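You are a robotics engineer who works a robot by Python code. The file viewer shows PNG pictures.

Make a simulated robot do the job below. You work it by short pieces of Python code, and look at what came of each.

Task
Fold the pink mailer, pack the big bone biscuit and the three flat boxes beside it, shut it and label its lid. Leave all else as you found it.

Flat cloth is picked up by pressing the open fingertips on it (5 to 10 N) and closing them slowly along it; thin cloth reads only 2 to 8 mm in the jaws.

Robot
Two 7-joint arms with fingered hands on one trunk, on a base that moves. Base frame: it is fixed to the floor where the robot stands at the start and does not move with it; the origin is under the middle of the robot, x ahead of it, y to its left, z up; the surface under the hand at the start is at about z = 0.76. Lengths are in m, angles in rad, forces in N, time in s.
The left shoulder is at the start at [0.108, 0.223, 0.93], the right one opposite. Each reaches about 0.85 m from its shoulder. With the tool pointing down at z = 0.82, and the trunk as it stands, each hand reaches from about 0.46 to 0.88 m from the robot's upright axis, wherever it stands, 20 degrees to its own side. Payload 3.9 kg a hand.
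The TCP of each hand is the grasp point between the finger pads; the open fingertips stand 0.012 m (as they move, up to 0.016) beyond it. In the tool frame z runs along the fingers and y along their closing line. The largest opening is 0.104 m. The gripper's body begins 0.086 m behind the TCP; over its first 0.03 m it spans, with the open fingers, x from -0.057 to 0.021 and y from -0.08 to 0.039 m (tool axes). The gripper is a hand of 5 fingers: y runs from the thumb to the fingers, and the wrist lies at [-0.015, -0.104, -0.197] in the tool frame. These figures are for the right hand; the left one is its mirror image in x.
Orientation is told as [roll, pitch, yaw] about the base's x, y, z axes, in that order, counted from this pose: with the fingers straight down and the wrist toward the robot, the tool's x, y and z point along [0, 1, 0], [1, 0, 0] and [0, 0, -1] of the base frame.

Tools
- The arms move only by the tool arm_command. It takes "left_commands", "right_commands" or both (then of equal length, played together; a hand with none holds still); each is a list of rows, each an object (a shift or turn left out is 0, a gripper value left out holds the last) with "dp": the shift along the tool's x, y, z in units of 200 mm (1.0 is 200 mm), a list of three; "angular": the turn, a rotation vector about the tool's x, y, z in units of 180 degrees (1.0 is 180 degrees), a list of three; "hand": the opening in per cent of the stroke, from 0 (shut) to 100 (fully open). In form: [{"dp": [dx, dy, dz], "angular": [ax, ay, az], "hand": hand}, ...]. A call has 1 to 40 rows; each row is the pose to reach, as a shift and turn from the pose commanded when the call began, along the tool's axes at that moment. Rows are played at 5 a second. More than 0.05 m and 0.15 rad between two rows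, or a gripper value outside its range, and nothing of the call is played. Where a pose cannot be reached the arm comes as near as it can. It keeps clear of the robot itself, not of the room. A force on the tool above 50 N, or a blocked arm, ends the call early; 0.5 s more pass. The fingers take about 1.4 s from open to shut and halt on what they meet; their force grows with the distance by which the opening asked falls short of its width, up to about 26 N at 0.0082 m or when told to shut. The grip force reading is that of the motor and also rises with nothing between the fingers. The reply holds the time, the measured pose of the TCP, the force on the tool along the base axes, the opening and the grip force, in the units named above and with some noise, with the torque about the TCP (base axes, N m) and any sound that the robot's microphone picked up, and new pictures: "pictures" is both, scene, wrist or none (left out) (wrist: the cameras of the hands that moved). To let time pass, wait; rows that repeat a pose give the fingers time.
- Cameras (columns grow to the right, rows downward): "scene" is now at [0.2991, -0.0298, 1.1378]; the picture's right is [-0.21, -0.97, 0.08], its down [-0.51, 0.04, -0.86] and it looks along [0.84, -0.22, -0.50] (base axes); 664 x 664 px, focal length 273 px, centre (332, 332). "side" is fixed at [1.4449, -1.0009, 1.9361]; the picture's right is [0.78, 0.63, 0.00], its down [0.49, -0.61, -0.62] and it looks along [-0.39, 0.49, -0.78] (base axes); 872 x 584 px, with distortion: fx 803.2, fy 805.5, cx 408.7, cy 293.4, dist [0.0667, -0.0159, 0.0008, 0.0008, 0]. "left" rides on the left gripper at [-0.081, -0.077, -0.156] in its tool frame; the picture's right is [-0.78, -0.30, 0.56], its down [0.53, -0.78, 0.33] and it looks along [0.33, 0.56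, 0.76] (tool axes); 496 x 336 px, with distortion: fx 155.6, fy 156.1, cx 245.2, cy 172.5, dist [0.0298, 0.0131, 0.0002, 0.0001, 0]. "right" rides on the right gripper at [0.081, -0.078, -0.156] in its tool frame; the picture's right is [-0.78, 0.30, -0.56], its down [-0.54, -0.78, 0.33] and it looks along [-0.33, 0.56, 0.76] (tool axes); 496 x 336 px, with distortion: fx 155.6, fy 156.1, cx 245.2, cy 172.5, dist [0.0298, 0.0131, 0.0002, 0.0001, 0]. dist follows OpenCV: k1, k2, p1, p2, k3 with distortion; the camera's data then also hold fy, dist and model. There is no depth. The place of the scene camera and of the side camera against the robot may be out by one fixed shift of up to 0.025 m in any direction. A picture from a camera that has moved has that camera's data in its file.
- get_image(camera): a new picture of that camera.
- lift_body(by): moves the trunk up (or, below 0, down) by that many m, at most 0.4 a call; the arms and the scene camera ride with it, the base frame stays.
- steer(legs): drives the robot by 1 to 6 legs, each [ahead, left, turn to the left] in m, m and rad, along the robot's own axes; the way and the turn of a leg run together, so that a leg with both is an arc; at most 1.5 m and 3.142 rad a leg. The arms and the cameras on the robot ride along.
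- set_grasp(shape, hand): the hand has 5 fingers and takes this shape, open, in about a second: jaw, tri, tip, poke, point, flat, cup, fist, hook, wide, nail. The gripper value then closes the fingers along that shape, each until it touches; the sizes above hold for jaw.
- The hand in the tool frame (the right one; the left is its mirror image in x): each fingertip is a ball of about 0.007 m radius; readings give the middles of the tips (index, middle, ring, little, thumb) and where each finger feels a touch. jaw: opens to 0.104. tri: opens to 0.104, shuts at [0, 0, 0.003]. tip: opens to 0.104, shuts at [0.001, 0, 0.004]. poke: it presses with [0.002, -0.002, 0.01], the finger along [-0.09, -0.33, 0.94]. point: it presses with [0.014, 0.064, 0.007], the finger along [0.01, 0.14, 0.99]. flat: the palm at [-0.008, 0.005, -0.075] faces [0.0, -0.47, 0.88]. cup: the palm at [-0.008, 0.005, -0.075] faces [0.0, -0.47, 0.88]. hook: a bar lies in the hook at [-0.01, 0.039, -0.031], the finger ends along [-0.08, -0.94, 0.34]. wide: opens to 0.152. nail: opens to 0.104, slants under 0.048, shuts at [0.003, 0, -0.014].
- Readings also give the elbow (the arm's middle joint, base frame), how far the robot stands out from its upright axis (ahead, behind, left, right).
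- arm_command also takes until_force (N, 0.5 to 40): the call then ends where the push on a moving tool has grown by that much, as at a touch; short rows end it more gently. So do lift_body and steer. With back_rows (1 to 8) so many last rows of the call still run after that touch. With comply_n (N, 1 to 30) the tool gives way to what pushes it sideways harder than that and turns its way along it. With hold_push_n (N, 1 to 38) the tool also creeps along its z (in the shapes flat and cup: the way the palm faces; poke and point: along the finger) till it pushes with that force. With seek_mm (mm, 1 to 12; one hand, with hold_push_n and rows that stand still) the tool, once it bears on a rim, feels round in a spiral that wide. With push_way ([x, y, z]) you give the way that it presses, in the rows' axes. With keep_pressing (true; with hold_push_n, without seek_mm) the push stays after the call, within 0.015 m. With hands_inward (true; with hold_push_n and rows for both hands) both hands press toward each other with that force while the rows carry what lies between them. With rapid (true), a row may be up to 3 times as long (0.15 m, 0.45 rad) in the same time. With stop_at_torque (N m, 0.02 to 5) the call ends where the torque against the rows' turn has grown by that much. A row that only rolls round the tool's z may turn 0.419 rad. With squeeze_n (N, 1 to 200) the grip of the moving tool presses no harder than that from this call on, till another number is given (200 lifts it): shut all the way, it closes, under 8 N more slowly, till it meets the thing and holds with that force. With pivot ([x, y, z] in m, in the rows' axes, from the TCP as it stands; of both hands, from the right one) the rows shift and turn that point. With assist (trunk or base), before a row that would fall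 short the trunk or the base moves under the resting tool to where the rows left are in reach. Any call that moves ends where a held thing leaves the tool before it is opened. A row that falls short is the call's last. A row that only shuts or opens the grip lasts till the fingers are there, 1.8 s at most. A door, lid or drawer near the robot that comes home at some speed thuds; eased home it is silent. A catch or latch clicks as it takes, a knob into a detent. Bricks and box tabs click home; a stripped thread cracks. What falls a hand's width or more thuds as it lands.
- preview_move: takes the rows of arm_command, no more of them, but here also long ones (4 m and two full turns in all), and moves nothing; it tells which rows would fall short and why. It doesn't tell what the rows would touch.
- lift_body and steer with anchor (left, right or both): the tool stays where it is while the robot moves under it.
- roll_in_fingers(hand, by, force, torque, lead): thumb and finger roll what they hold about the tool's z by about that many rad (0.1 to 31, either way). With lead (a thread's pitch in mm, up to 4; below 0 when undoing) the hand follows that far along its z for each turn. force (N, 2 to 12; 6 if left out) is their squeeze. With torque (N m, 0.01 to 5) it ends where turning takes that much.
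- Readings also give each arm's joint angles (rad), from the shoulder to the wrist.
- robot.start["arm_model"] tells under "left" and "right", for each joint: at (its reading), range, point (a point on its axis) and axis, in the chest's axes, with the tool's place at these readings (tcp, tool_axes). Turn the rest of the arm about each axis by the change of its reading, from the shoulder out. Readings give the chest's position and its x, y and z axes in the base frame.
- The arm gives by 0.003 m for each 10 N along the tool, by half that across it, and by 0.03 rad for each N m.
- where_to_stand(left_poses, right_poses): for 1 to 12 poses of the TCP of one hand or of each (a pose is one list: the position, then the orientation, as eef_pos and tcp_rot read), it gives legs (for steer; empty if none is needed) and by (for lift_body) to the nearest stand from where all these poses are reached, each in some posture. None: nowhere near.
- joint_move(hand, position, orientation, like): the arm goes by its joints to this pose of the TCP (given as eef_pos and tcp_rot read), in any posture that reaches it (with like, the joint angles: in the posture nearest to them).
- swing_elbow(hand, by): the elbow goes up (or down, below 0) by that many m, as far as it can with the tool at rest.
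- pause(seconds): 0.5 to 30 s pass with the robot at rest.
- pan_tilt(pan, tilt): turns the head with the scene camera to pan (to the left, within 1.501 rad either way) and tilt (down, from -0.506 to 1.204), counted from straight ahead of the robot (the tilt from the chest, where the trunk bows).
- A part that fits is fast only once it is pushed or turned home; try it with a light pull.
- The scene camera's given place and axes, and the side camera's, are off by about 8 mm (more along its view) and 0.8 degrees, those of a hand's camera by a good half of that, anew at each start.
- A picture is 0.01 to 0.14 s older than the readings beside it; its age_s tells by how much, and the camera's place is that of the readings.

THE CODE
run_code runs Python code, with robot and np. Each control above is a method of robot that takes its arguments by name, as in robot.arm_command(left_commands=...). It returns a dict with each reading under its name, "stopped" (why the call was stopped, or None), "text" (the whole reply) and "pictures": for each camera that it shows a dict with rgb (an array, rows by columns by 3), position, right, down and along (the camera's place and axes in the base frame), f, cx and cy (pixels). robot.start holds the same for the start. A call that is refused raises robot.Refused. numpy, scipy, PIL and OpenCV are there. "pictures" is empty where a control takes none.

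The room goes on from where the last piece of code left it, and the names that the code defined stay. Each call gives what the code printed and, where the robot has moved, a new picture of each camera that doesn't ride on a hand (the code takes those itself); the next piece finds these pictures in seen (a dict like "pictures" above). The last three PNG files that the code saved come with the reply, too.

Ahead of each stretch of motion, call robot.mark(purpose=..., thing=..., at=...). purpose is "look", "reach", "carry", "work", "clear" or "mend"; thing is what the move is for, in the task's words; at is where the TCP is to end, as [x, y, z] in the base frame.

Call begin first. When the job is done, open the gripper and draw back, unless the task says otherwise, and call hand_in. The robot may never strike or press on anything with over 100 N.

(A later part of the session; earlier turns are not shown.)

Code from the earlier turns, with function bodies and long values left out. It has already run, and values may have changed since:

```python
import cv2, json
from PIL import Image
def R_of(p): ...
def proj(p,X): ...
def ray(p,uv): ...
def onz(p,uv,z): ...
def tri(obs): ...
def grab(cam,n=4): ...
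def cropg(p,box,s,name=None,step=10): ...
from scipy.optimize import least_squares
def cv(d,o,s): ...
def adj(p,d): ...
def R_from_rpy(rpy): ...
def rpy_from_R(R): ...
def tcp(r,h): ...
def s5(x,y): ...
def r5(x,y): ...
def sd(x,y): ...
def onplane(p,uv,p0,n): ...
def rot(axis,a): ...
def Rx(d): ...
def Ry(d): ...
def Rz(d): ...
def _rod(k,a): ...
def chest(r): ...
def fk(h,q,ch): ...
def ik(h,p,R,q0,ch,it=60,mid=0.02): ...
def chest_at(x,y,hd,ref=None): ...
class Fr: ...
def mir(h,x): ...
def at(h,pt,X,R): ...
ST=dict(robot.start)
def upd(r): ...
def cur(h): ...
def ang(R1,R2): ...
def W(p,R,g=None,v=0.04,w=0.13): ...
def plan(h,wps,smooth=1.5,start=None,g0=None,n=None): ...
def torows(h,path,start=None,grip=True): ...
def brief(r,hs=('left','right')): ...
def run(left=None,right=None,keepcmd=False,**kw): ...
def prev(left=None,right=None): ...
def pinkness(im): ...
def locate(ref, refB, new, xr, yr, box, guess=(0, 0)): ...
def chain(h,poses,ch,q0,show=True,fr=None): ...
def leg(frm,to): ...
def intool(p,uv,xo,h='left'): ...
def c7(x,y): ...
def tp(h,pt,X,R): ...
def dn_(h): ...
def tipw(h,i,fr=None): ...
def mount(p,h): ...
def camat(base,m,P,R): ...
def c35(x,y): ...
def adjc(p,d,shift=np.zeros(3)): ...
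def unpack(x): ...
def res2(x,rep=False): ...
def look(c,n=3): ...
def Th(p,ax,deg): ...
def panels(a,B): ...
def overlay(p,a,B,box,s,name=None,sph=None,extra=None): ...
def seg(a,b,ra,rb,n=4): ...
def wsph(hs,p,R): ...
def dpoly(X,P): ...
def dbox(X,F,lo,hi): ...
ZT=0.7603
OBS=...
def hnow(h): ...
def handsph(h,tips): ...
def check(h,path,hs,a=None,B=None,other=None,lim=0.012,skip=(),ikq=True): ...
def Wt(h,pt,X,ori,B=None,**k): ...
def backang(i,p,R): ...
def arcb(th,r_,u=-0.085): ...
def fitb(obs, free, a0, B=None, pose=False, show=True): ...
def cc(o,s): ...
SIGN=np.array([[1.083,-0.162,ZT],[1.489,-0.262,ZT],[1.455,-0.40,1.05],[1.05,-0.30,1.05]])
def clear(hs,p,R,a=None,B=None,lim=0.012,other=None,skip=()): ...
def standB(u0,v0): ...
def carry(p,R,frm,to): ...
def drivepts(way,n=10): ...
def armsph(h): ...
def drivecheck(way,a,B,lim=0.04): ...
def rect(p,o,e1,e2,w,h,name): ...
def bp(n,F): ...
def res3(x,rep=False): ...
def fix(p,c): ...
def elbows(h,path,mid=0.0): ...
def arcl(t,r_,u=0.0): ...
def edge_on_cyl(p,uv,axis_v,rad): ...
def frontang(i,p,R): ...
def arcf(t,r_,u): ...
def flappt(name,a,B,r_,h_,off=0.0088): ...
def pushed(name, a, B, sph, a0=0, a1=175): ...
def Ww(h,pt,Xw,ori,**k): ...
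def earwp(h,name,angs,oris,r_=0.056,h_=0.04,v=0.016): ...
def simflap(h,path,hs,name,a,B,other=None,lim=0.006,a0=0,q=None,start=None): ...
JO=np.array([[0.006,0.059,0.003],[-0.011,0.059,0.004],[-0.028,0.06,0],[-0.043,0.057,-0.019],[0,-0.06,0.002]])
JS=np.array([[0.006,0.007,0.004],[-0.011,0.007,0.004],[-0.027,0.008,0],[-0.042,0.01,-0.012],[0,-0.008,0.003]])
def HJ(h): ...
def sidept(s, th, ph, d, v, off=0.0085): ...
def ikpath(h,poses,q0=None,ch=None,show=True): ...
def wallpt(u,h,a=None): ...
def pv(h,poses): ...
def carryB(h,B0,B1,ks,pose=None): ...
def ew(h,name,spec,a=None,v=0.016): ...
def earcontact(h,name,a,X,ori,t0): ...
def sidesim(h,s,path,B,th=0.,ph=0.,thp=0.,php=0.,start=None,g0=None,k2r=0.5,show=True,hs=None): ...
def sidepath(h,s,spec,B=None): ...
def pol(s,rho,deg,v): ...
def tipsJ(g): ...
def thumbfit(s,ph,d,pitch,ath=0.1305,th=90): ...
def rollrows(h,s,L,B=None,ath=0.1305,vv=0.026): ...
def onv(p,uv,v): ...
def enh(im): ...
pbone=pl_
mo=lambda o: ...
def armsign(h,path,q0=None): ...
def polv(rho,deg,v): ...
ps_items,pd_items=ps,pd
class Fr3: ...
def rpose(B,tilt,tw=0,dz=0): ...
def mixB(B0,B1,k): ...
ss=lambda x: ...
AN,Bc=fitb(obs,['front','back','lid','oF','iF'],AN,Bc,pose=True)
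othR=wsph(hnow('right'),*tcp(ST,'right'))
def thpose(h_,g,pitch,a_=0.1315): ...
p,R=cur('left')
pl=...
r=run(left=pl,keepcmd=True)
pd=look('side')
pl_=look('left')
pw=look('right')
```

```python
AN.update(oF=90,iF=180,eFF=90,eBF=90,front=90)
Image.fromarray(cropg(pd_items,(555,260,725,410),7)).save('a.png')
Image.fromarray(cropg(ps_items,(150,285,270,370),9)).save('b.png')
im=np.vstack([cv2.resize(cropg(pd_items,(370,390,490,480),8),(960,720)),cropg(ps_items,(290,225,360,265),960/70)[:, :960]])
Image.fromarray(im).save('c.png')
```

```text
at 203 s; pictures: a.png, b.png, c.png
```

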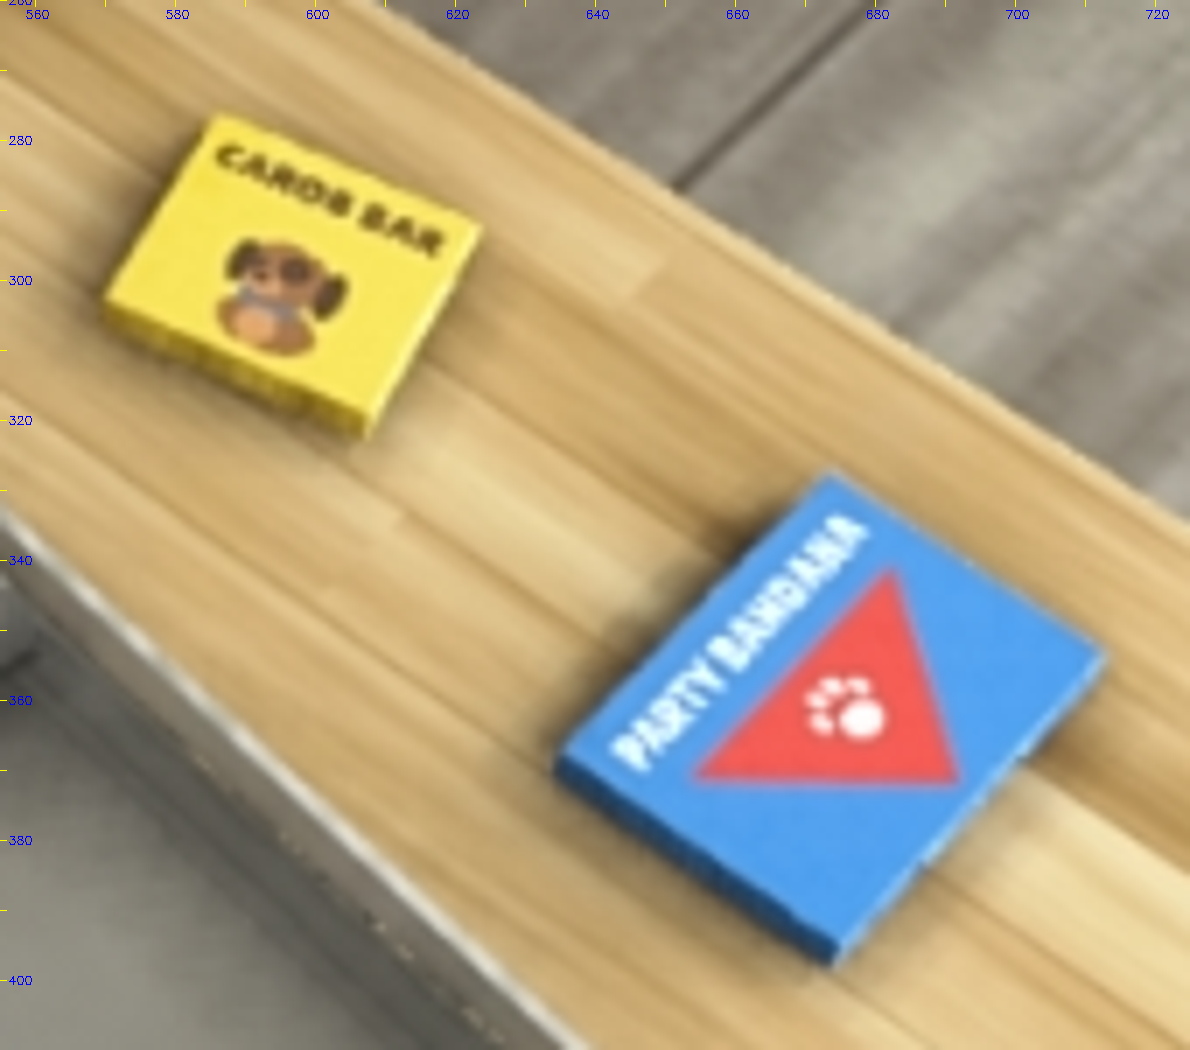

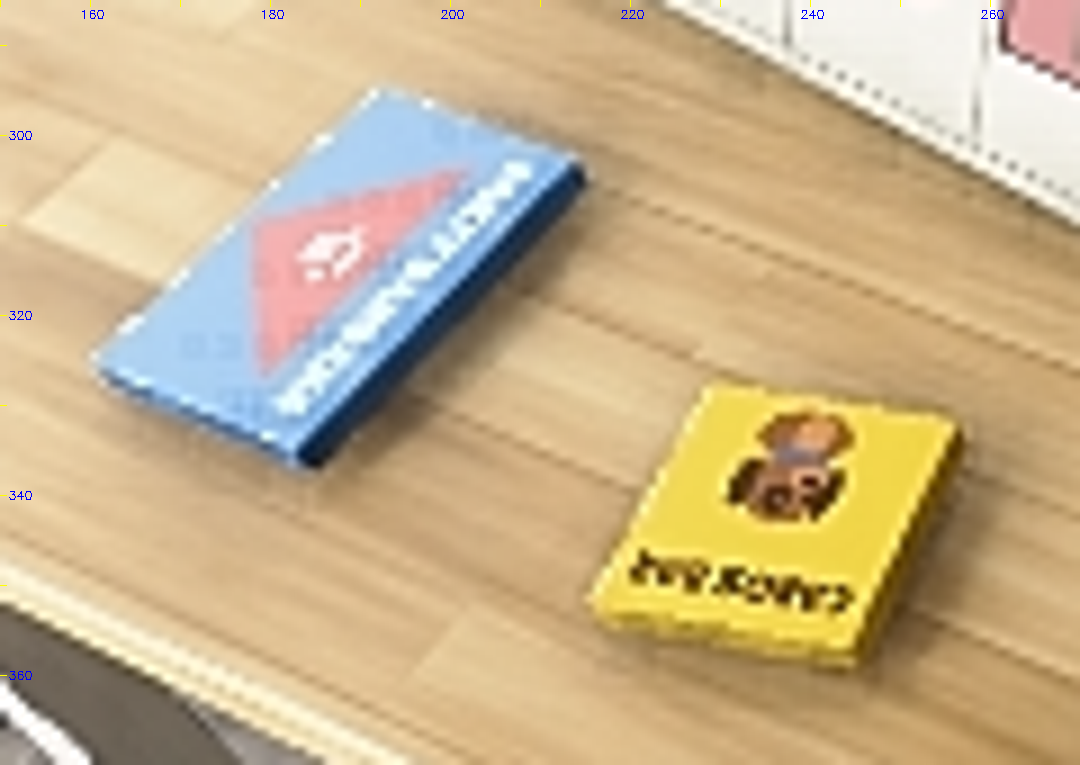

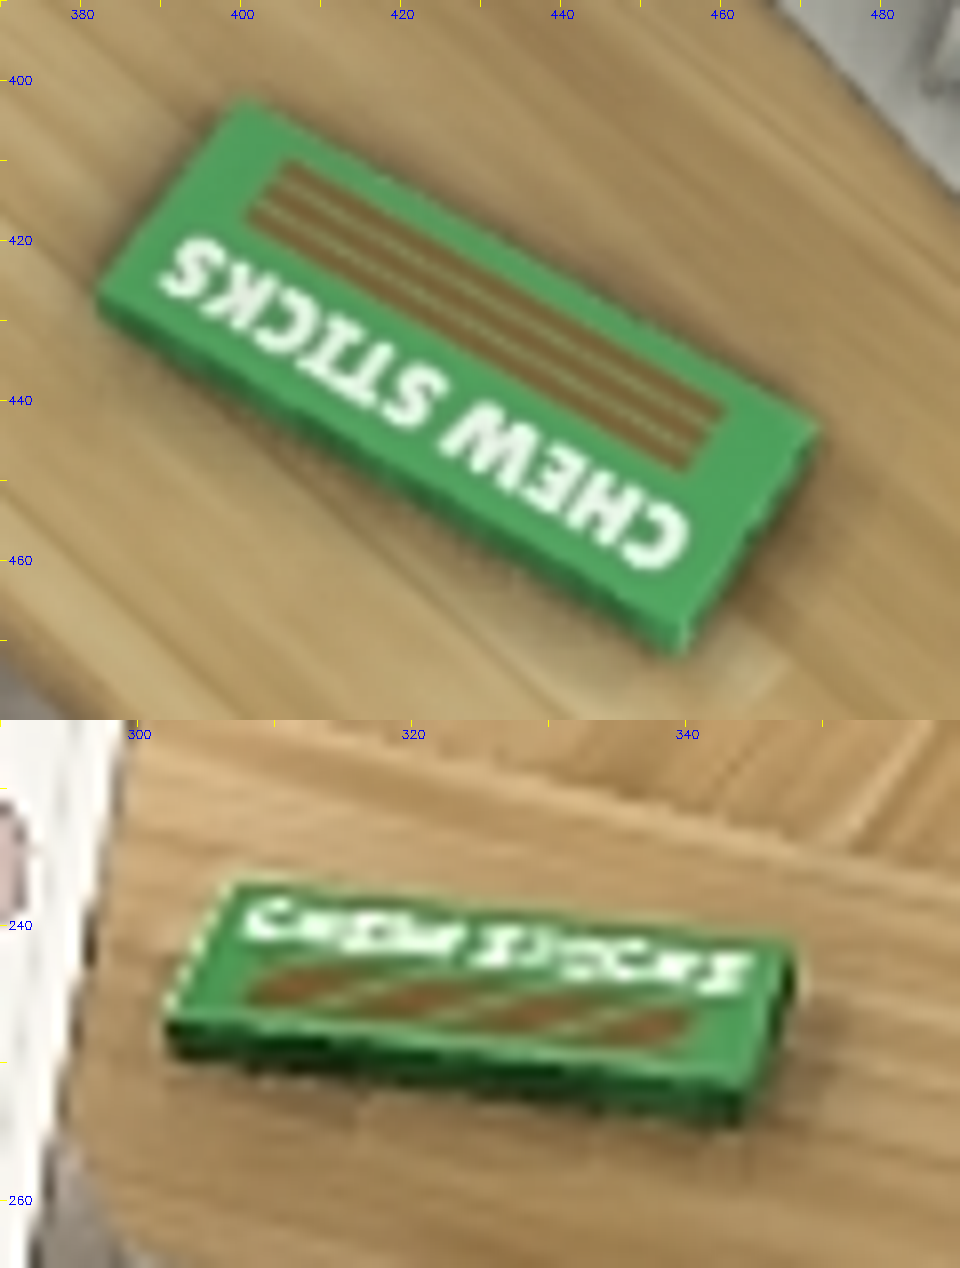

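```python
a1=cc((555,260),7); a2=cc((150,285),9); g1=cc((370,390),8); g2=lambda x,y:(290+x/(960/70),225+(y-720)/(960/70))
def corners(x):
    cx,cy,yaw,L,Wd,H=x; R=rot([0,0,1],yaw); S_=np.array([[-1,1],[1,1],[1,-1],[-1,-1]])*[L/2,Wd/2]
    top=np.c_[S_,np.zeros(4)]@R.T+[cx,cy,ZT+H]; return np.vstack([top,top-[0,0,H]])
def fitbox(obs,x0):
    f=lambda x: np.ravel([proj(p,corners(x)[i])[0]-uv for p,i,uv in obs]); s=least_squares(f,x0); print(np.round(s.x,4),np.round(s.fun,1).tolist()); return s.x
P,Q=pd_items,ps_items
IT={}
IT['yellow']=fitbox([(P,0,a1(216,113)),(P,1,a1(484,229)),(P,2,a1(369,413)),(P,3,a1(103,297)),(P,6,a1(366,440)),(P,7,a1(103,322)),
  (Q,0,a2(853,648)),(Q,1,a2(587,601)),(Q,2,a2(706,383)),(Q,3,a2(958,419)),(Q,4,a2(856,668)),(Q,7,a2(967,438))],[1.13,-0.06,0.1,0.075,0.075,0.014])
IT['blue']=fitbox([(P,0,a1(829,468)),(P,1,a1(1107,653)),(P,2,a1(838,943)),(P,3,a1(556,752)),(P,6,a1(833,970)),(P,7,a1(553,776)),
  (Q,0,a2(296,456)),(Q,1,a2(89,360)),(Q,2,a2(378,88)),(Q,3,a2(581,160)),(Q,4,a2(316,472)),(Q,7,a2(590,182))],[1.31,-0.10,0,0.08,0.12,0.014])
IT['green']=fitbox([(P,0,g1(241,97)),(P,1,g1(822,428)),(P,2,g1(682,628)),(P,3,g1(95,289)),(P,6,g1(679,657)),(P,7,g1(97,315)),
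  (Q,0,g2(745,1090)),(Q,1,g2(160,1014)),(Q,2,g2(229,878)),(Q,3,g2(793,946)),(Q,4,g2(742,1130)),(Q,5,g2(168,1056))],[1.07,-0.47,0,0.145,0.055,0.014])
Image.fromarray(cropg(pbone,(300,100,400,220),8)).save('a.png')
Image.fromarray(cropg(Q,(345,360,425,425),10)).save('b.png')
Image.fromarray(cropg(pd,(400,175,480,235),10)).save('c.png')
```

```text
[ 1.1536 -0.0482  0.1256  0.0752  0.0743  0.0103] [0.3, 0.1, -0.4, -0.4, 0.6, 0.5, 0.3, 0.1, -0.1, 0.1, -0.6, -0.1, -0.4, -0.1, 0.0, -0.0, 0.4, -0.1, -0.1, 0.3, 0.6, -0.1, -0.0, 0.6]
[ 1.3282 -0.0868 -0.0987  0.08    0.1204  0.0098] [-0.3, 0.4, -0.0, -0.2, 0.5, 0.5, 0.4, -0.1, -0.3, -0.3, -0.5, -0.4, -0.0, -0.4, 0.0, 0.3, 0.2, -0.3, -0.3, -0.1, -0.4, 0.1, 0.1, -0.1]
[ 1.0816 -0.4726  0.0943  0.1403  0.0541  0.0115] [0.1, -0.1, -0.3, -0.3, 0.1, 0.5, 0.3, -0.2, 0.1, 0.2, 0.2, 0.0, 0.1, -0.2, 0.2, 0.1, 0.2, 0.2, 0.3, -0.0, 0.3, -0.1, 0.0, 0.0]
at 203 s; pictures: a.png, b.png, c.png
```

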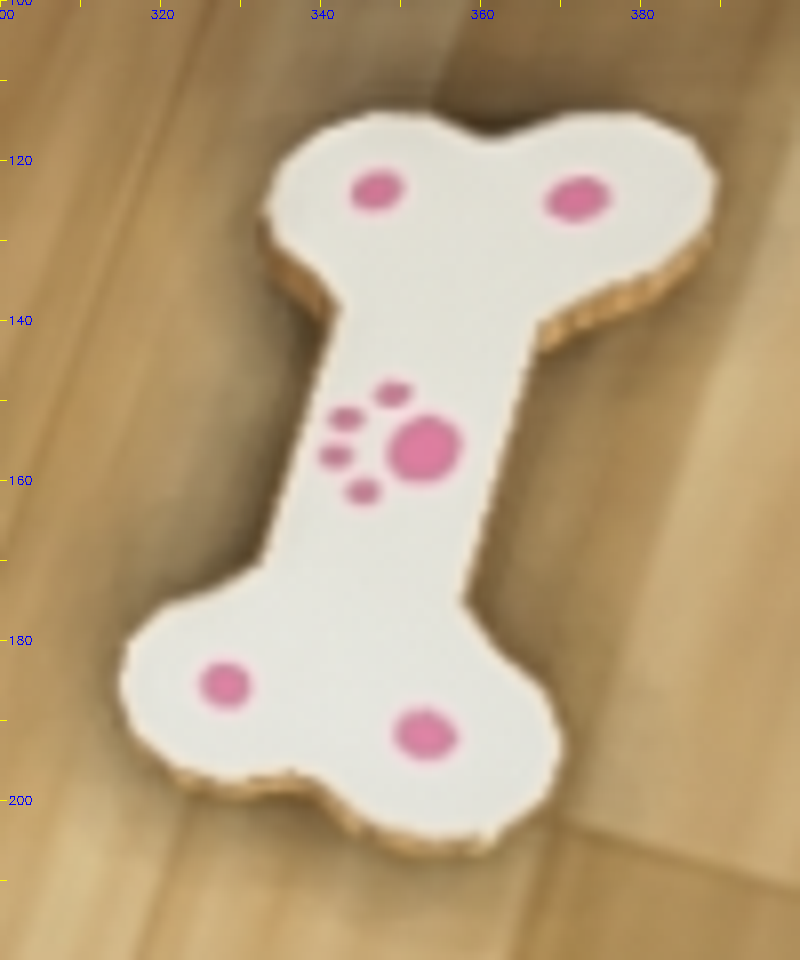

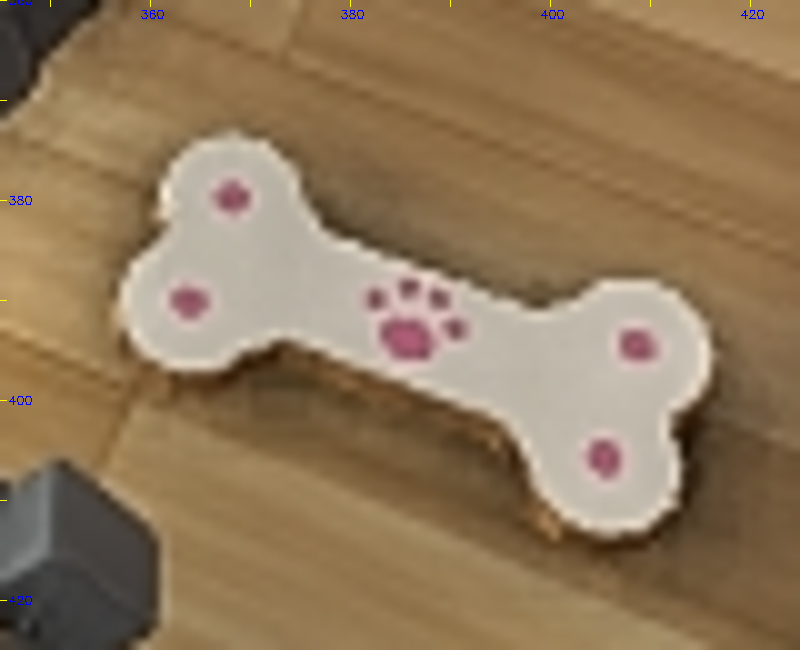

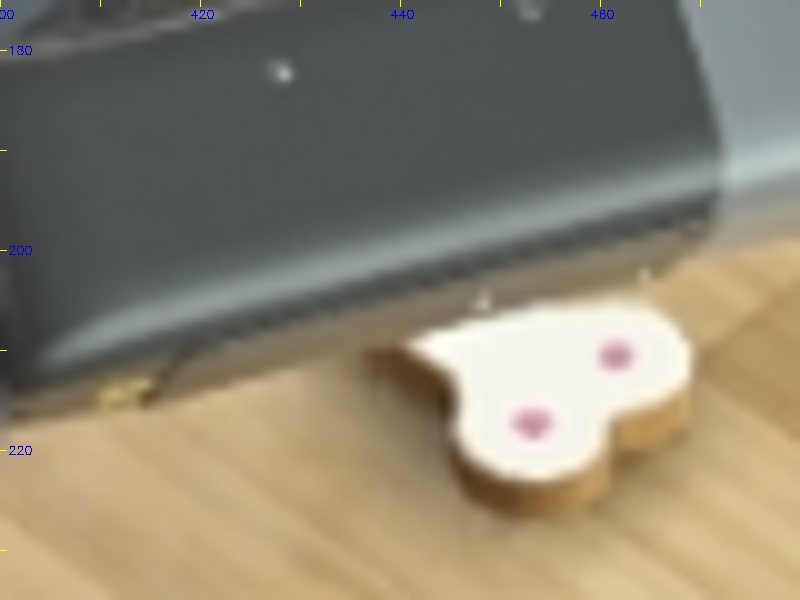

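```python
import inspect
ps=look('scene'); pd=look('side'); pl=look('left'); pr=look('right')
Image.fromarray(ps['rgb']).resize((1100,1100),Image.BICUBIC).save('a.png')
Image.fromarray(pd['rgb']).resize((1308,876),Image.BICUBIC).save('b.png')
Image.fromarray(np.vstack([pl['rgb'],pr['rgb']])).resize((992,1344),Image.BICUBIC).save('c.png')
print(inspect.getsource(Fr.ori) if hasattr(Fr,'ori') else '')
```

```text
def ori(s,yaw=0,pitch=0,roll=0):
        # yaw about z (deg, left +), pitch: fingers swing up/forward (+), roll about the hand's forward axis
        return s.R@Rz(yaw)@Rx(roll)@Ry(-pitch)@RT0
at 203 s; pictures: a.png, b.png, c.png
```

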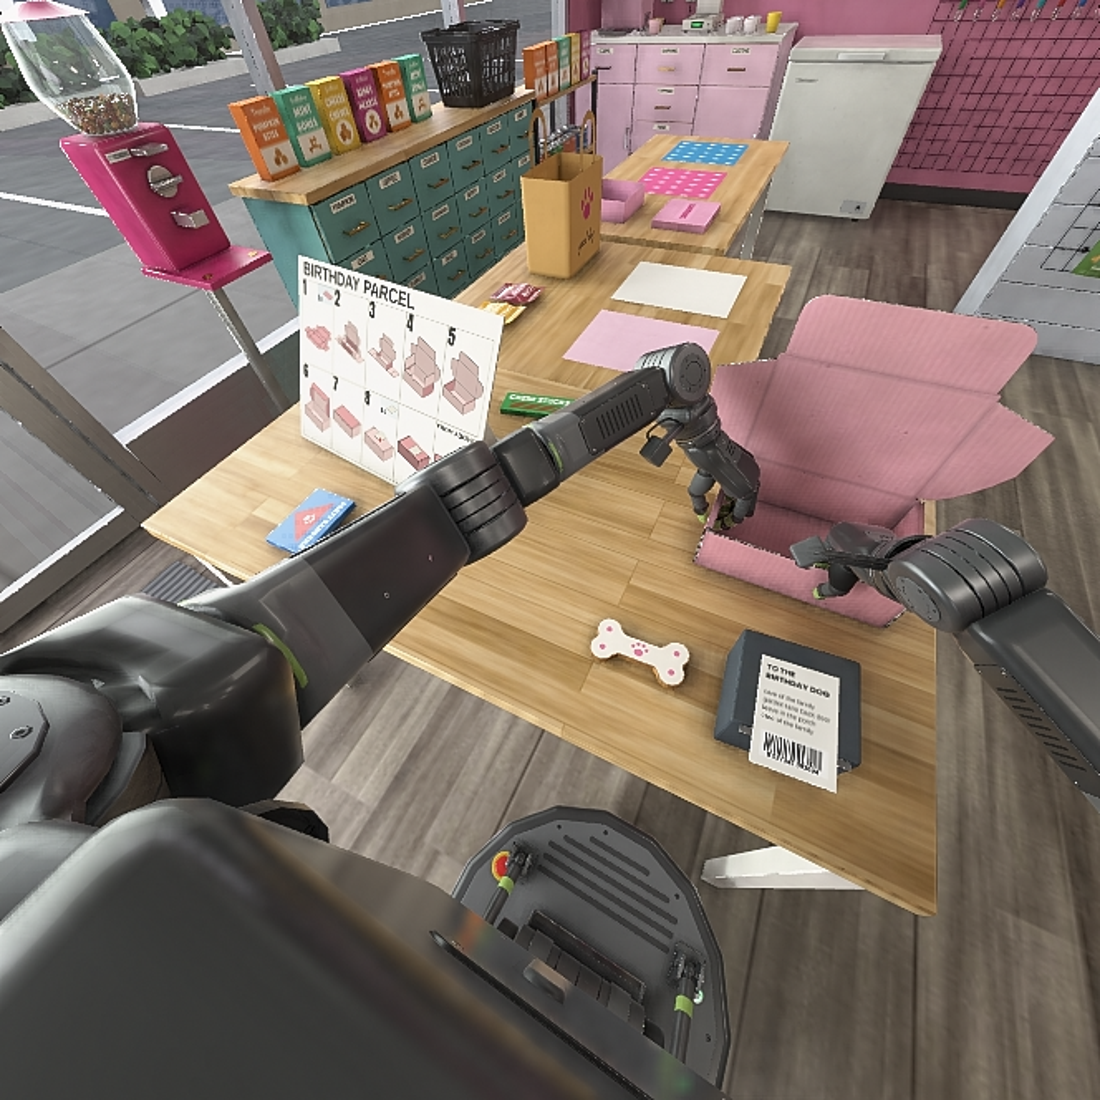

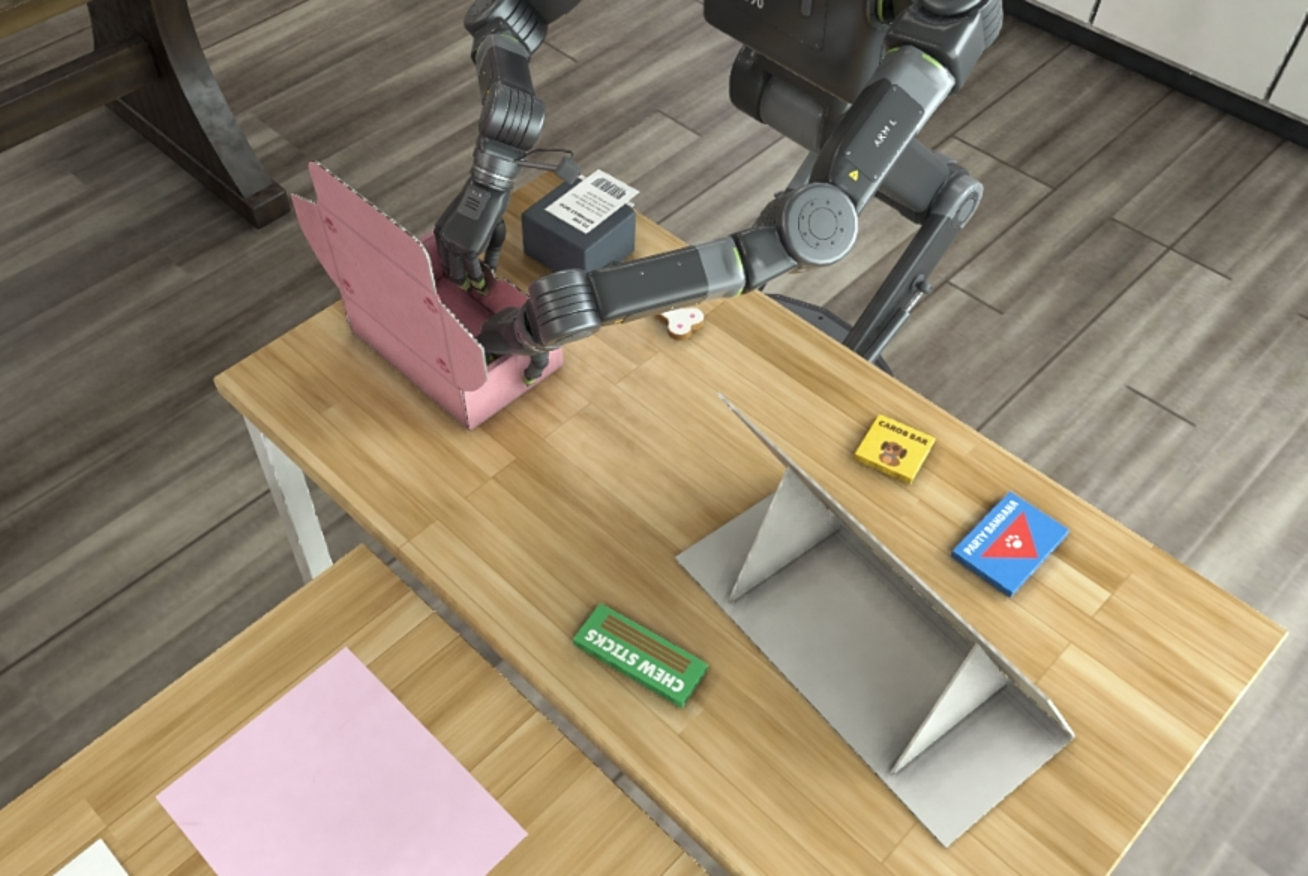

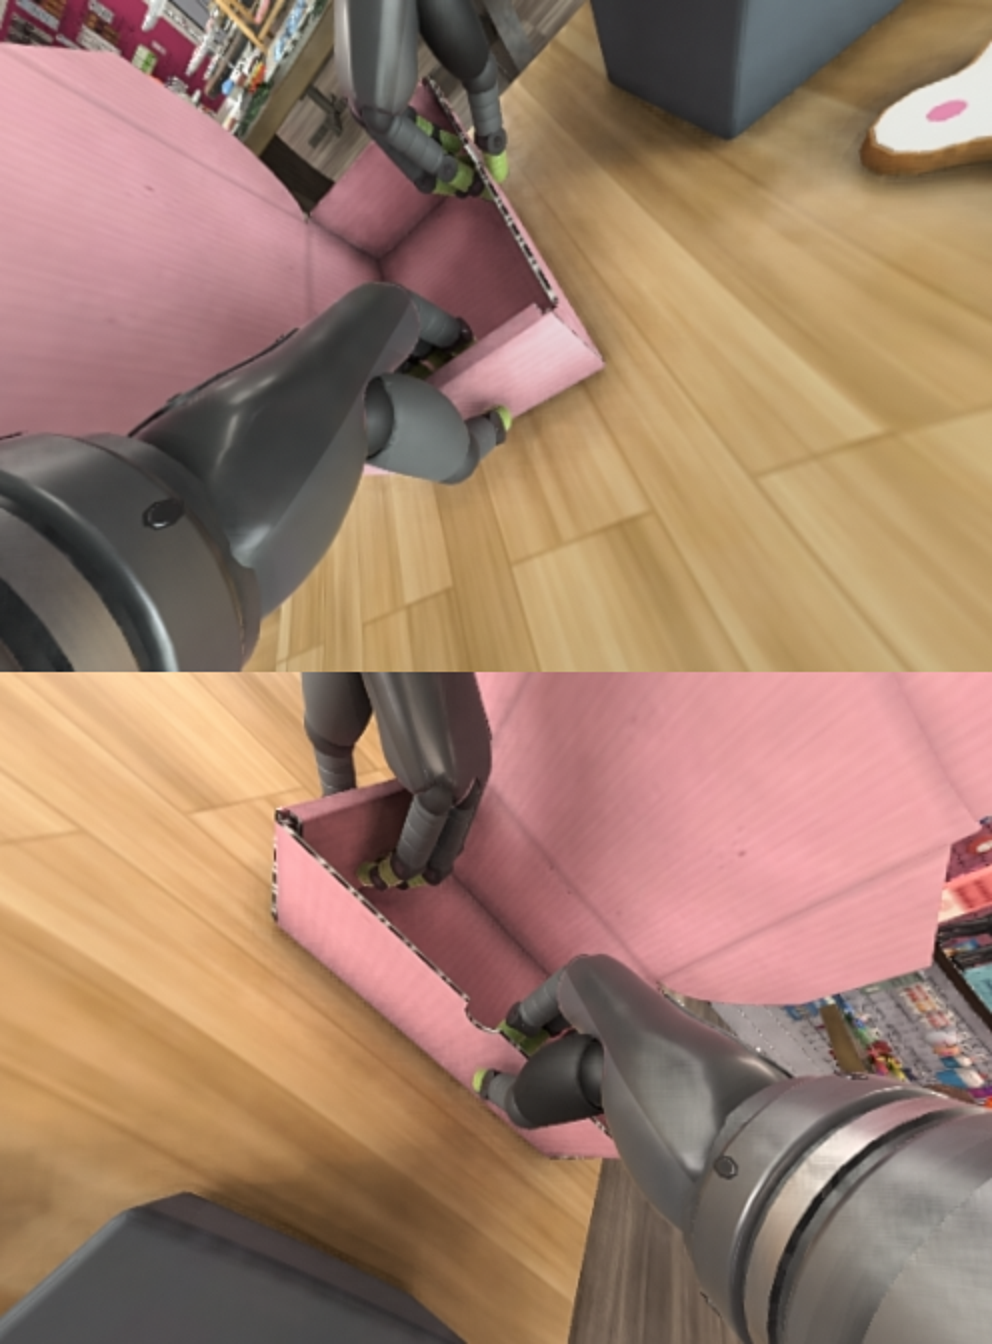

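```python
print(JS,JO)
q=np.array(ST['left_joint angles']); P=fk('left',q,chest(ST))[2]; print(np.round(P,3))
q=np.array(ST['right_joint angles']); P=fk('right',q,chest(ST))[2]; print(np.round(P,3))
print(SIGN, robot.start['chest position'], robot.start['chest axes'], robot.start['trunk travel left (down, up)'])
cropg(ps,(345,365,425,425),12,'a.png',5)
cropg(pbone,(300,100,400,215),9,'b.png',5)
cropg(pd_items,(420,180,490,240),14,'c.png',5)
```

```text
[[ 0.006  0.007  0.004]
 [-0.011  0.007  0.004]
 [-0.027  0.008  0.   ]
 [-0.042  0.01  -0.012]
 [ 0.    -0.008  0.003]] [[ 0.006  0.059  0.003]
 [-0.011  0.059  0.004]
 [-0.028  0.06   0.   ]
 [-0.043  0.057 -0.019]
 [ 0.    -0.06   0.002]]
[[ 0.898  0.292  1.138]
 [ 0.967  0.282  1.138]
 [ 0.972  0.195  1.093]
 [ 0.969 -0.015  0.999]
 [ 0.932 -0.106  0.988]
 [ 0.825 -0.282  0.991]
 [ 0.793 -0.278  0.947]]
[[ 0.594  0.336  1.138]
 [ 0.525  0.346  1.138]
 [ 0.47   0.291  1.078]
 [ 0.354  0.149  0.94 ]
 [ 0.413  0.07   0.95 ]
 [ 0.559 -0.067  0.997]
 [ 0.562 -0.101  0.954]]
[[ 1.083  -0.162   0.7603]
 [ 1.489  -0.262   0.7603]
 [ 1.456  -0.4     1.05  ]
 [ 1.05   -0.3     1.05  ]] [0.0725, -0.0015, 0.9426] [[0.9377, 0.0004, -0.3476], [0.0, 1.0, 0.0011], [0.3476, -0.001, 0.9377]] [-0.075, 0.316]
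at 203 s; pictures: a.png, b.png, c.png
```

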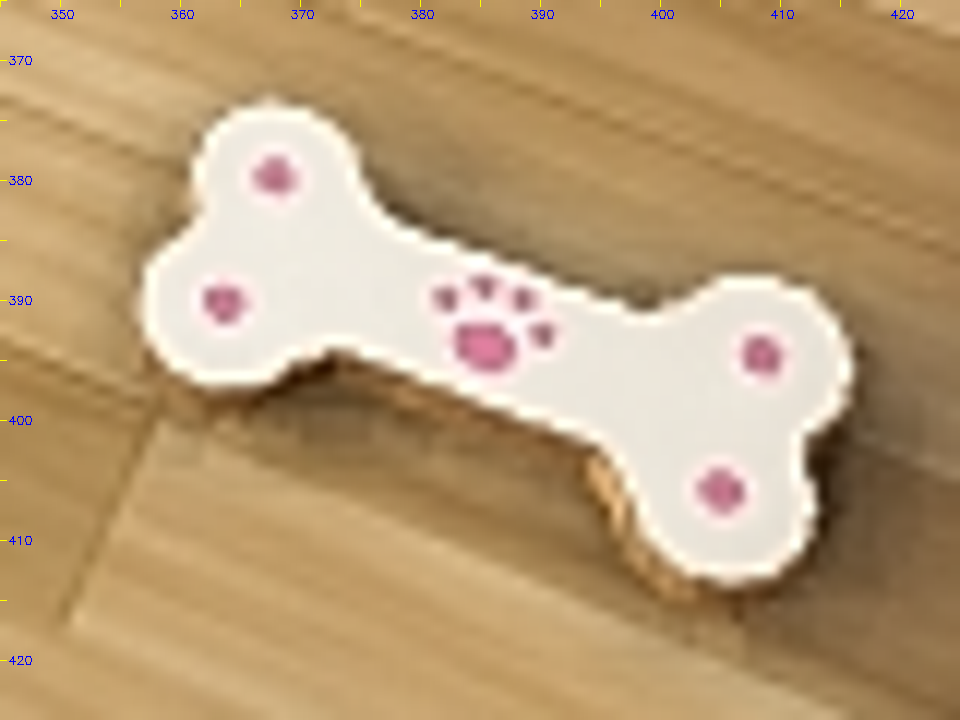

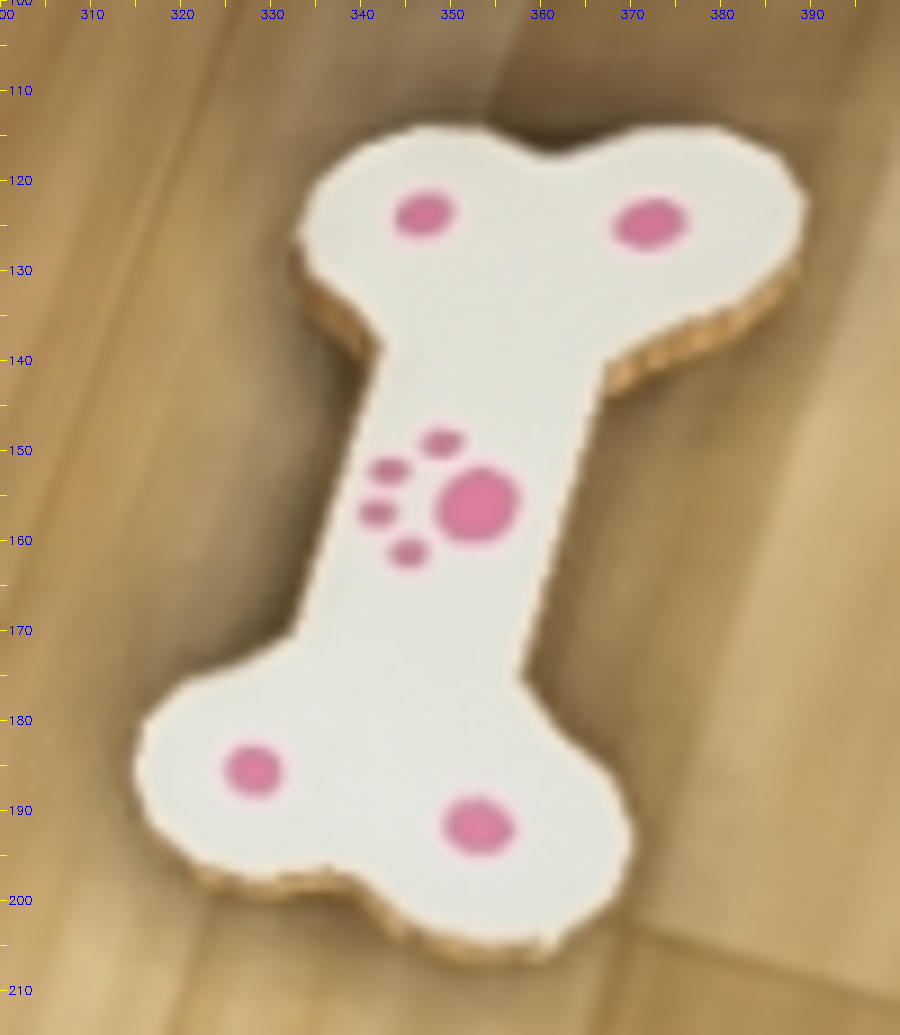

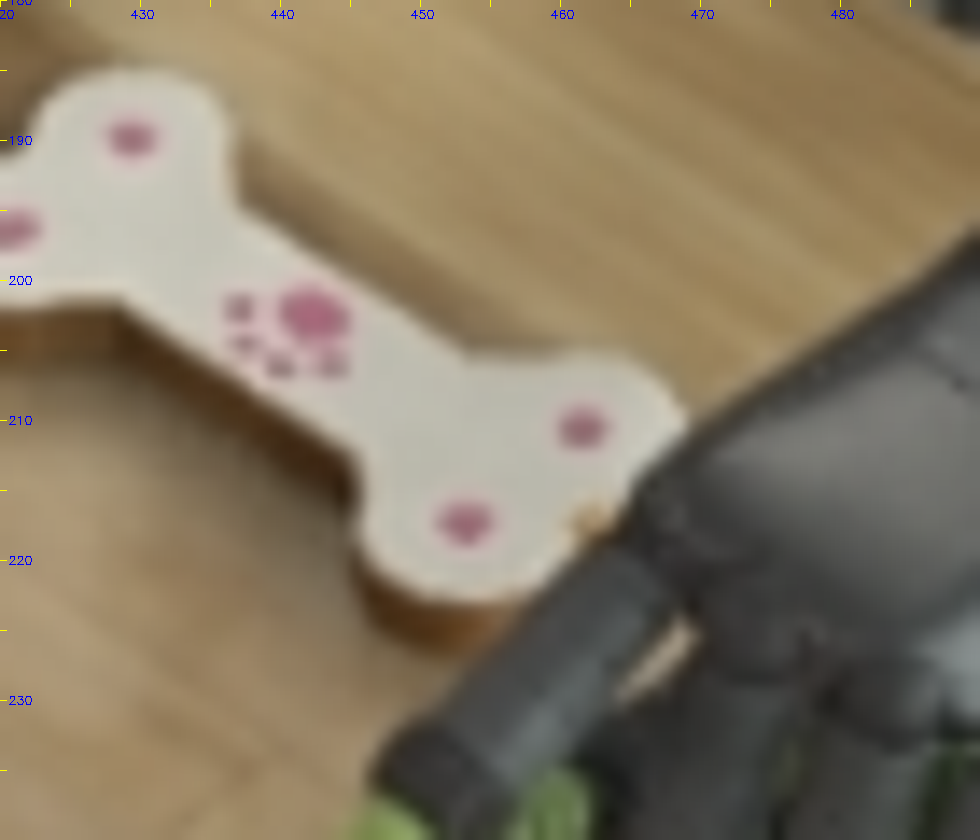

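```python
D={'pm':[(ps,(368.0,379.6)),(pbone,(347.1,185.6)),(pd_items,(453.2,217.3))],
   'pp':[(ps,(363.7,390.2)),(pbone,(353.2,191.9)),(pd_items,(461.6,210.6))],
   'mm':[(ps,(408.5,394.6)),(pbone,(347.1,123.8)),(pd_items,(421,196.4))],
   'mp':[(ps,(405.1,405.8)),(pbone,(372.1,124.9)),(pd_items,(429.4,189.9))]}
D['pm'][1]=(pbone,(328.2,185.6))
for k,o in D.items():
    print(k,tri(o),[np.round(onz(p,uv,0.7735),4) for p,uv in o])
c=cc((300,100),9)
print('waist',[np.round(onz(pbone,c(*x),0.7735),4) for x in [(385,345),(606,362),(295,632),(521,680)]])
print('ends',[np.round(onz(pbone,c(*x),0.7735),4) for x in [(440,127),(690,127),(298,235),(806,200),(135,770),(633,840),(270,880),(500,945)]])
```

```text
pm (array([ 0.822742  , -0.04905737,  0.77225878]), [np.float64(0.0007817748509002231), np.float64(0.001100199162316), np.float64(0.0005492112408545251)]) [array([[ 0.8229, -0.0493,  0.7735]]), array([[ 0.8227, -0.0479,  0.7735]]), array([[ 0.8237, -0.0508,  0.7735]])]
pp (array([ 0.82474909, -0.02287339,  0.77197031]), [np.float64(0.0006548423935243087), np.float64(0.0010386843788674088), np.float64(0.000601790655740927)]) [array([[ 0.8249, -0.0228,  0.7735]]), array([[ 0.8247, -0.022 ,  0.7735]]), array([[ 0.8259, -0.0249,  0.7735]])]
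mm (array([ 0.73517166, -0.0424785 ,  0.77243607]), [np.float64(0.0006027686897287774), np.float64(0.0010237319935294997), np.float64(0.0006253704177969504)]) [array([[ 0.7355, -0.0426,  0.7735]]), array([[ 0.7353, -0.0415,  0.7735]]), array([[ 0.7362, -0.0441,  0.7735]])]
mp (array([ 0.73726044, -0.01664539,  0.77260695]), [np.float64(0.0004467205150636808), np.float64(0.0008577390735759102), np.float64(0.0005664195712000723)]) [array([[ 0.7375, -0.0167,  0.7735]]), array([[ 0.7374, -0.0159,  0.7735]]), array([[ 0.7381, -0.0181,  0.7735]])]
waist [array([[ 0.7566, -0.0428,  0.7735]]), array([[ 0.7581, -0.0176,  0.7735]]), array([[ 0.8017, -0.0464,  0.7735]]), array([[ 0.8042, -0.0203,  0.7735]])]
ends [array([[ 0.7209, -0.0419,  0.7735]]), array([[ 0.7227, -0.0137,  0.7735]]), array([[ 0.7387, -0.057 ,  0.7735]]), array([[ 0.7343, -0.0009,  0.7735]]), array([[ 0.8258, -0.0627,  0.7735]]), array([[ 0.8227, -0.0069,  0.7735]]), array([[ 0.8374, -0.0435,  0.7735]]), array([[ 0.8391, -0.0179,  0.7735]])]
at 203 s; pictures: none, as the robot has not moved
```

```python
BONE=Fr(np.array([0.7800,-0.0328,ZT]),-0.073)
FI={k:Fr(np.array([v[0],v[1],ZT]),v[2]) for k,v in IT.items()}
OBS['bone']=(BONE,[-0.059,-0.029,0],[0.059,0.029,0.012])
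HG=0.012
print('bone pick'); r_,q=ikpath('right',[(BONE.w([0.009,0,0.06]),BONE.ori(-90)),(BONE.w([0.009,0,HG]),BONE.ori(-90))])
for yaw in (0,-10,-20):
  for u in (-0.05,):
    print('bone place',yaw,u); P_=[(Bc.w([u,0.006,0.11]),Bc.ori(yaw)),(Bc.w([u,0.006,HG]),Bc.ori(yaw))]
    ikpath('right',P_,q); print(clear(HJ('right')(38),*P_[1],AN,Bc,0.015))
print('blue'); r_,q=ikpath('left',[(FI['blue'].w([0,0,0.06]),FI['blue'].ori(-90)),(FI['blue'].w([0,0,0.06]),FI['blue'].ori(-45)),(FI['blue'].w([0,0,0.06]),FI['blue'].ori(0)),(FI['blue'].w([0,0,HG]),FI['blue'].ori(0))])
print(clear(HJ('left')(100),FI['blue'].w([0,0,HG]),FI['blue'].ori(0),AN,Bc,0.04))
for yaw,u in ((-90,0.04),(-135,0.04),(-180,0.04),(-180,0.035)):
    P_=[(Bc.w([u,0.0,0.11]),Bc.ori(yaw)),(Bc.w([u,0.0,HG]),Bc.ori(yaw))]
    r_,q=ikpath('left',P_,q); print(yaw,u,clear(HJ('left')(86),*P_[1],AN,Bc,0.015))
print('yellow'); 
for yaw in (-90,0,-180):
    P_=[(FI['yellow'].w([0,0,0.06]),FI['yellow'].ori(yaw)),(FI['yellow'].w([0,0,HG]),FI['yellow'].ori(yaw))]
    ikpath('left',P_); print(yaw,clear(HJ('left')(95),*P_[1],AN,Bc,0.04))
```

```text
bone pick
   e 0.000 an 0.00 [ 0.78  0.01 -1.25  1.92  0.09 -1.89  1.23] margin 0.11 j5 elb [0.51 0.13 0.9 ] wr [0.78 0.07 1.02]
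   e 0.000 an 0.00 [ 0.73  0.05 -1.31  1.85  0.04 -1.77  1.27] margin 0.24 j5 elb [0.5  0.14 0.88] wr [0.78 0.07 0.97]
bone place 0 -0.05
   e 0.000 an 0.00 [ 1.37  0.28 -1.08  0.69  1.71 -1.43 -1.29] margin 0.58 j5 elb [0.41 0.05 1.06] wr [ 0.45 -0.25  1.07]
   e 0.000 an 0.00 [ 1.28  0.15 -1.08  0.41  1.7  -1.33 -1.53] margin 0.37 j3 elb [0.45 0.05 1.03] wr [ 0.45 -0.25  0.97]
{'table': ('mid3', 3), 'floor': ('mid3', 1), 'sN': ('th1', 12), 'iN': ('th1', 12)}
bone place -10 -0.05
   e 0.000 an 0.00 [ 1.32  0.35 -1.06  0.87  1.65 -1.32 -1.05] margin 0.68 j5 elb [0.39 0.06 1.05] wr [ 0.45 -0.23  1.07]
   e 0.000 an 0.00 [ 1.2   0.27 -1.07  0.68  1.63 -1.21 -1.24] margin 0.64 j3 elb [0.41 0.06 1.01] wr [ 0.45 -0.23  0.97]
{'table': ('mid3', 3), 'floor': ('mid3', 1), 'sN': ('th1', 13), 'iN': ('th1', 13)}
bone place -20 -0.05
   e 0.000 an 0.00 [ 1.28  0.41 -1.05  1.02  1.55 -1.23 -0.81] margin 0.77 j5 elb [0.37 0.07 1.04] wr [ 0.46 -0.22  1.07]
   e 0.000 an 0.00 [ 1.15  0.34 -1.06  0.86  1.54 -1.1  -0.99] margin 0.74 j1 elb [0.39 0.08 1.  ] wr [ 0.46 -0.22  0.97]
{'table': ('mid3', 3), 'floor': ('mid3', 1), 'sN': ('th1', 15), 'iN': ('th1', 15)}
blue
   e 0.000 an 0.00 [ 0.54  1.8  -1.15  1.52  2.37 -0.35 -0.71] margin 0.49 j4 elb [1.29 0.26 1.19] wr [1.35 0.02 1.02]
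   e 0.000 an 0.00 [-0.71  2.4  -0.68  1.76  2.71  0.31  0.34] margin 0.15 j4 elb [1.17 0.08 1.29] wr [1.27 0.   1.02]
   e 0.025 an 0.17 [-0.92  2.55 -0.68  1.58  2.84 -0.1   1.11] margin 0.02 j1 elb [1.13 0.03 1.27] wr [ 1.28 -0.05  1.02]
   e 0.021 an 0.15 [-1.08  2.55 -0.61  1.53  2.84 -0.05  1.19] margin 0.02 j1 elb [1.12 0.01 1.23] wr [ 1.28 -0.05  0.98]
{'table': ('mid3', 1)}
   e 0.134 an 0.28 [-1.13  2.55  0.97  1.83  0.98 -0.7   1.61] margin 0.02 j0 elb [ 1.1  -0.    1.23] wr [ 0.84 -0.11  1.11]
   e 0.179 an 0.31 [-1.13  2.55  0.81  1.82  0.92 -0.52  1.67] margin 0.02 j0 elb [ 1.1  -0.    1.23] wr [ 0.87 -0.12  1.06]
-90 0.04 {'table': ('mid3', 3), 'floor': ('mid3', 1), 'front': ('th2', 11)}
   e 0.120 an 0.19 [-1.13  2.55  0.92  1.74  1.36 -0.32  0.62] margin 0.02 j0 elb [ 1.1  -0.    1.23] wr [ 0.86 -0.14  1.1 ]
   e 0.173 an 0.16 [-1.13  2.55  0.8   1.82  0.89 -0.31  1.08] margin 0.02 j0 elb [ 1.1  -0.    1.23] wr [ 0.87 -0.12  1.06]
-135 0.04 {'table': ('mid3', 3), 'floor': ('mid3', 1), 'back': ('lit3', 6), 'lid': ('lit1', 12)}
   e 0.133 an 0.28 [-1.13  2.55  0.91  1.63  2.55 -0.43 -1.14] margin 0.02 j0 elb [ 1.1  -0.    1.23] wr [ 0.88 -0.17  1.11]
   e 0.187 an 0.23 [-1.13  2.55  0.76  1.62  2.84 -0.42 -1.47] margin 0.02 j0 elb [ 1.1  -0.    1.23] wr [ 0.9  -0.17  1.07]
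-180 0.04 {'table': ('mid3', 3), 'floor': ('mid3', 1), 'eFF': ('th2', 12), 'eBF': ('th2', 12), 'oF': ('th2', 12), 'sF': ('th1', 13), 'iF': ('th2', 6), 'wF': ('wrist', 13)}
   e 0.134 an 0.31 [-1.13  2.55  0.86  1.61  2.84 -0.41 -1.43] margin 0.02 j0 elb [ 1.1  -0.    1.23] wr [ 0.89 -0.17  1.09]
   e 0.190 an 0.23 [-1.13  2.55  0.76  1.63  2.84 -0.41 -1.47] margin 0.02 j0 elb [ 1.1  -0.    1.23] wr [ 0.9  -0.17  1.07]
-180 0.035 {'table': ('mid3', 3), 'floor': ('mid3', 1), 'iF': ('th2', 11), 'wF': ('wrist', 13)}
yellow
   e 0.000 an 0.00 [ 0.24  1.88 -0.89  2.22  0.43 -0.57  1.58] margin 0.30 j3 elb [1.28 0.24 1.23] wr [1.16 0.06 1.02]
   e 0.000 an 0.00 [ 0.24  1.74 -0.96  2.14  0.29 -0.6   1.62] margin 0.37 j3 elb [1.29 0.23 1.18] wr [1.16 0.06 0.97]
-90 {'table': ('mid3', 1)}
   e 0.048 an 0.26 [ 1.93  0.99 -2.55  2.19  1.11 -1.66 -2.98] margin 0.02 j2 elb [1.21 0.06 1.18] wr [ 0.98 -0.    0.98]
   e 0.040 an 0.23 [ 1.8   0.97 -2.55  2.1   1.02 -1.56 -2.98] margin 0.02 j2 elb [1.2  0.05 1.15] wr [ 0.99 -0.    0.94]
0 {'table': ('mid3', 1)}
   e 0.000 an 0.00 [ 0.12  1.65 -0.52  1.64  2.36 -1.02 -1.64] margin 0.51 j4 elb [1.29 0.22 1.15] wr [ 1.26 -0.05  1.02]
   e 0.000 an 0.00 [ 0.1   1.51 -0.51  1.57  2.24 -1.02 -1.64] margin 0.62 j4 elb [1.29 0.22 1.11] wr [ 1.26 -0.05  0.97]
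-180 {'table': ('mid3', 1)}
at 203 s; pictures: none, as the robot has not moved
```

```python
print('blue')
for dy in (0.0,0.012,0.025):
    P_=[(FI['blue'].w([0,dy,0.06]),FI['blue'].ori(-180)),(FI['blue'].w([0,dy,HG]),FI['blue'].ori(-180))]
    r_,q=ikpath('left',P_); print(dy,clear(HJ('left')(100),*P_[1],AN,Bc,0.04))
pv('left',[(Bc.w([0.122,0.015,0.13]),Bc.ori(-180)),(np.array([1.0,-0.05,0.9]),Bc.ori(-180))]+P_)
S0=np.array(ST['robot x, y, heading']); print(S0)
def green_pose(dx,tw,roll,h=HG):
    F=FI['green']; R=F.ori(-90+tw,0,roll); return F.w([dx,0,h]),R
for roll in (12,-12):
    p,R=green_pose(-0.045,0,roll); print(roll,p+R@mir('left',np.array([-0.015,-0.104,-0.197])))
```

```text
blue
   e 0.000 an 0.00 [ 0.93  1.15 -0.62  0.5   1.69 -1.89 -2.23] margin 0.12 j5 elb [1.24 0.12 1.06] wr [ 1.43 -0.11  1.02]
   e 0.001 an 0.00 [ 1.03  1.03 -0.74  0.21  1.64 -1.83 -2.42] margin 0.18 j5 elb [1.22 0.09 1.05] wr [ 1.43 -0.11  0.97]
0.0 {'table': ('mid3', 1)}
   e 0.000 an 0.00 [ 0.82  1.2  -0.57  0.6   1.76 -1.87 -2.2 ] margin 0.14 j5 elb [1.25 0.14 1.06] wr [ 1.43 -0.1   1.02]
   e 0.000 an 0.00 [ 0.86  1.1  -0.63  0.41  1.7  -1.82 -2.33] margin 0.19 j5 elb [1.23 0.12 1.04] wr [ 1.43 -0.1   0.97]
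0.012 {'table': ('mid3', 1)}
   e 0.000 an 0.00 [ 0.7   1.25 -0.53  0.69  1.83 -1.84 -2.18] margin 0.17 j5 elb [1.26 0.16 1.06] wr [ 1.43 -0.09  1.02]
   e 0.000 an 0.00 [ 0.73  1.16 -0.58  0.54  1.78 -1.8  -2.29] margin 0.21 j5 elb [1.25 0.14 1.04] wr [ 1.43 -0.09  0.97]
0.025 {'table': ('mid3', 1)}
    every row is in reach
[ 0.7516  0.3423 -1.716 ]
12 [ 1.00086451 -0.37575704  0.96811375]
-12 [ 1.08241776 -0.36804374  0.9618764 ]
at 203 s; pictures: scene, side
```

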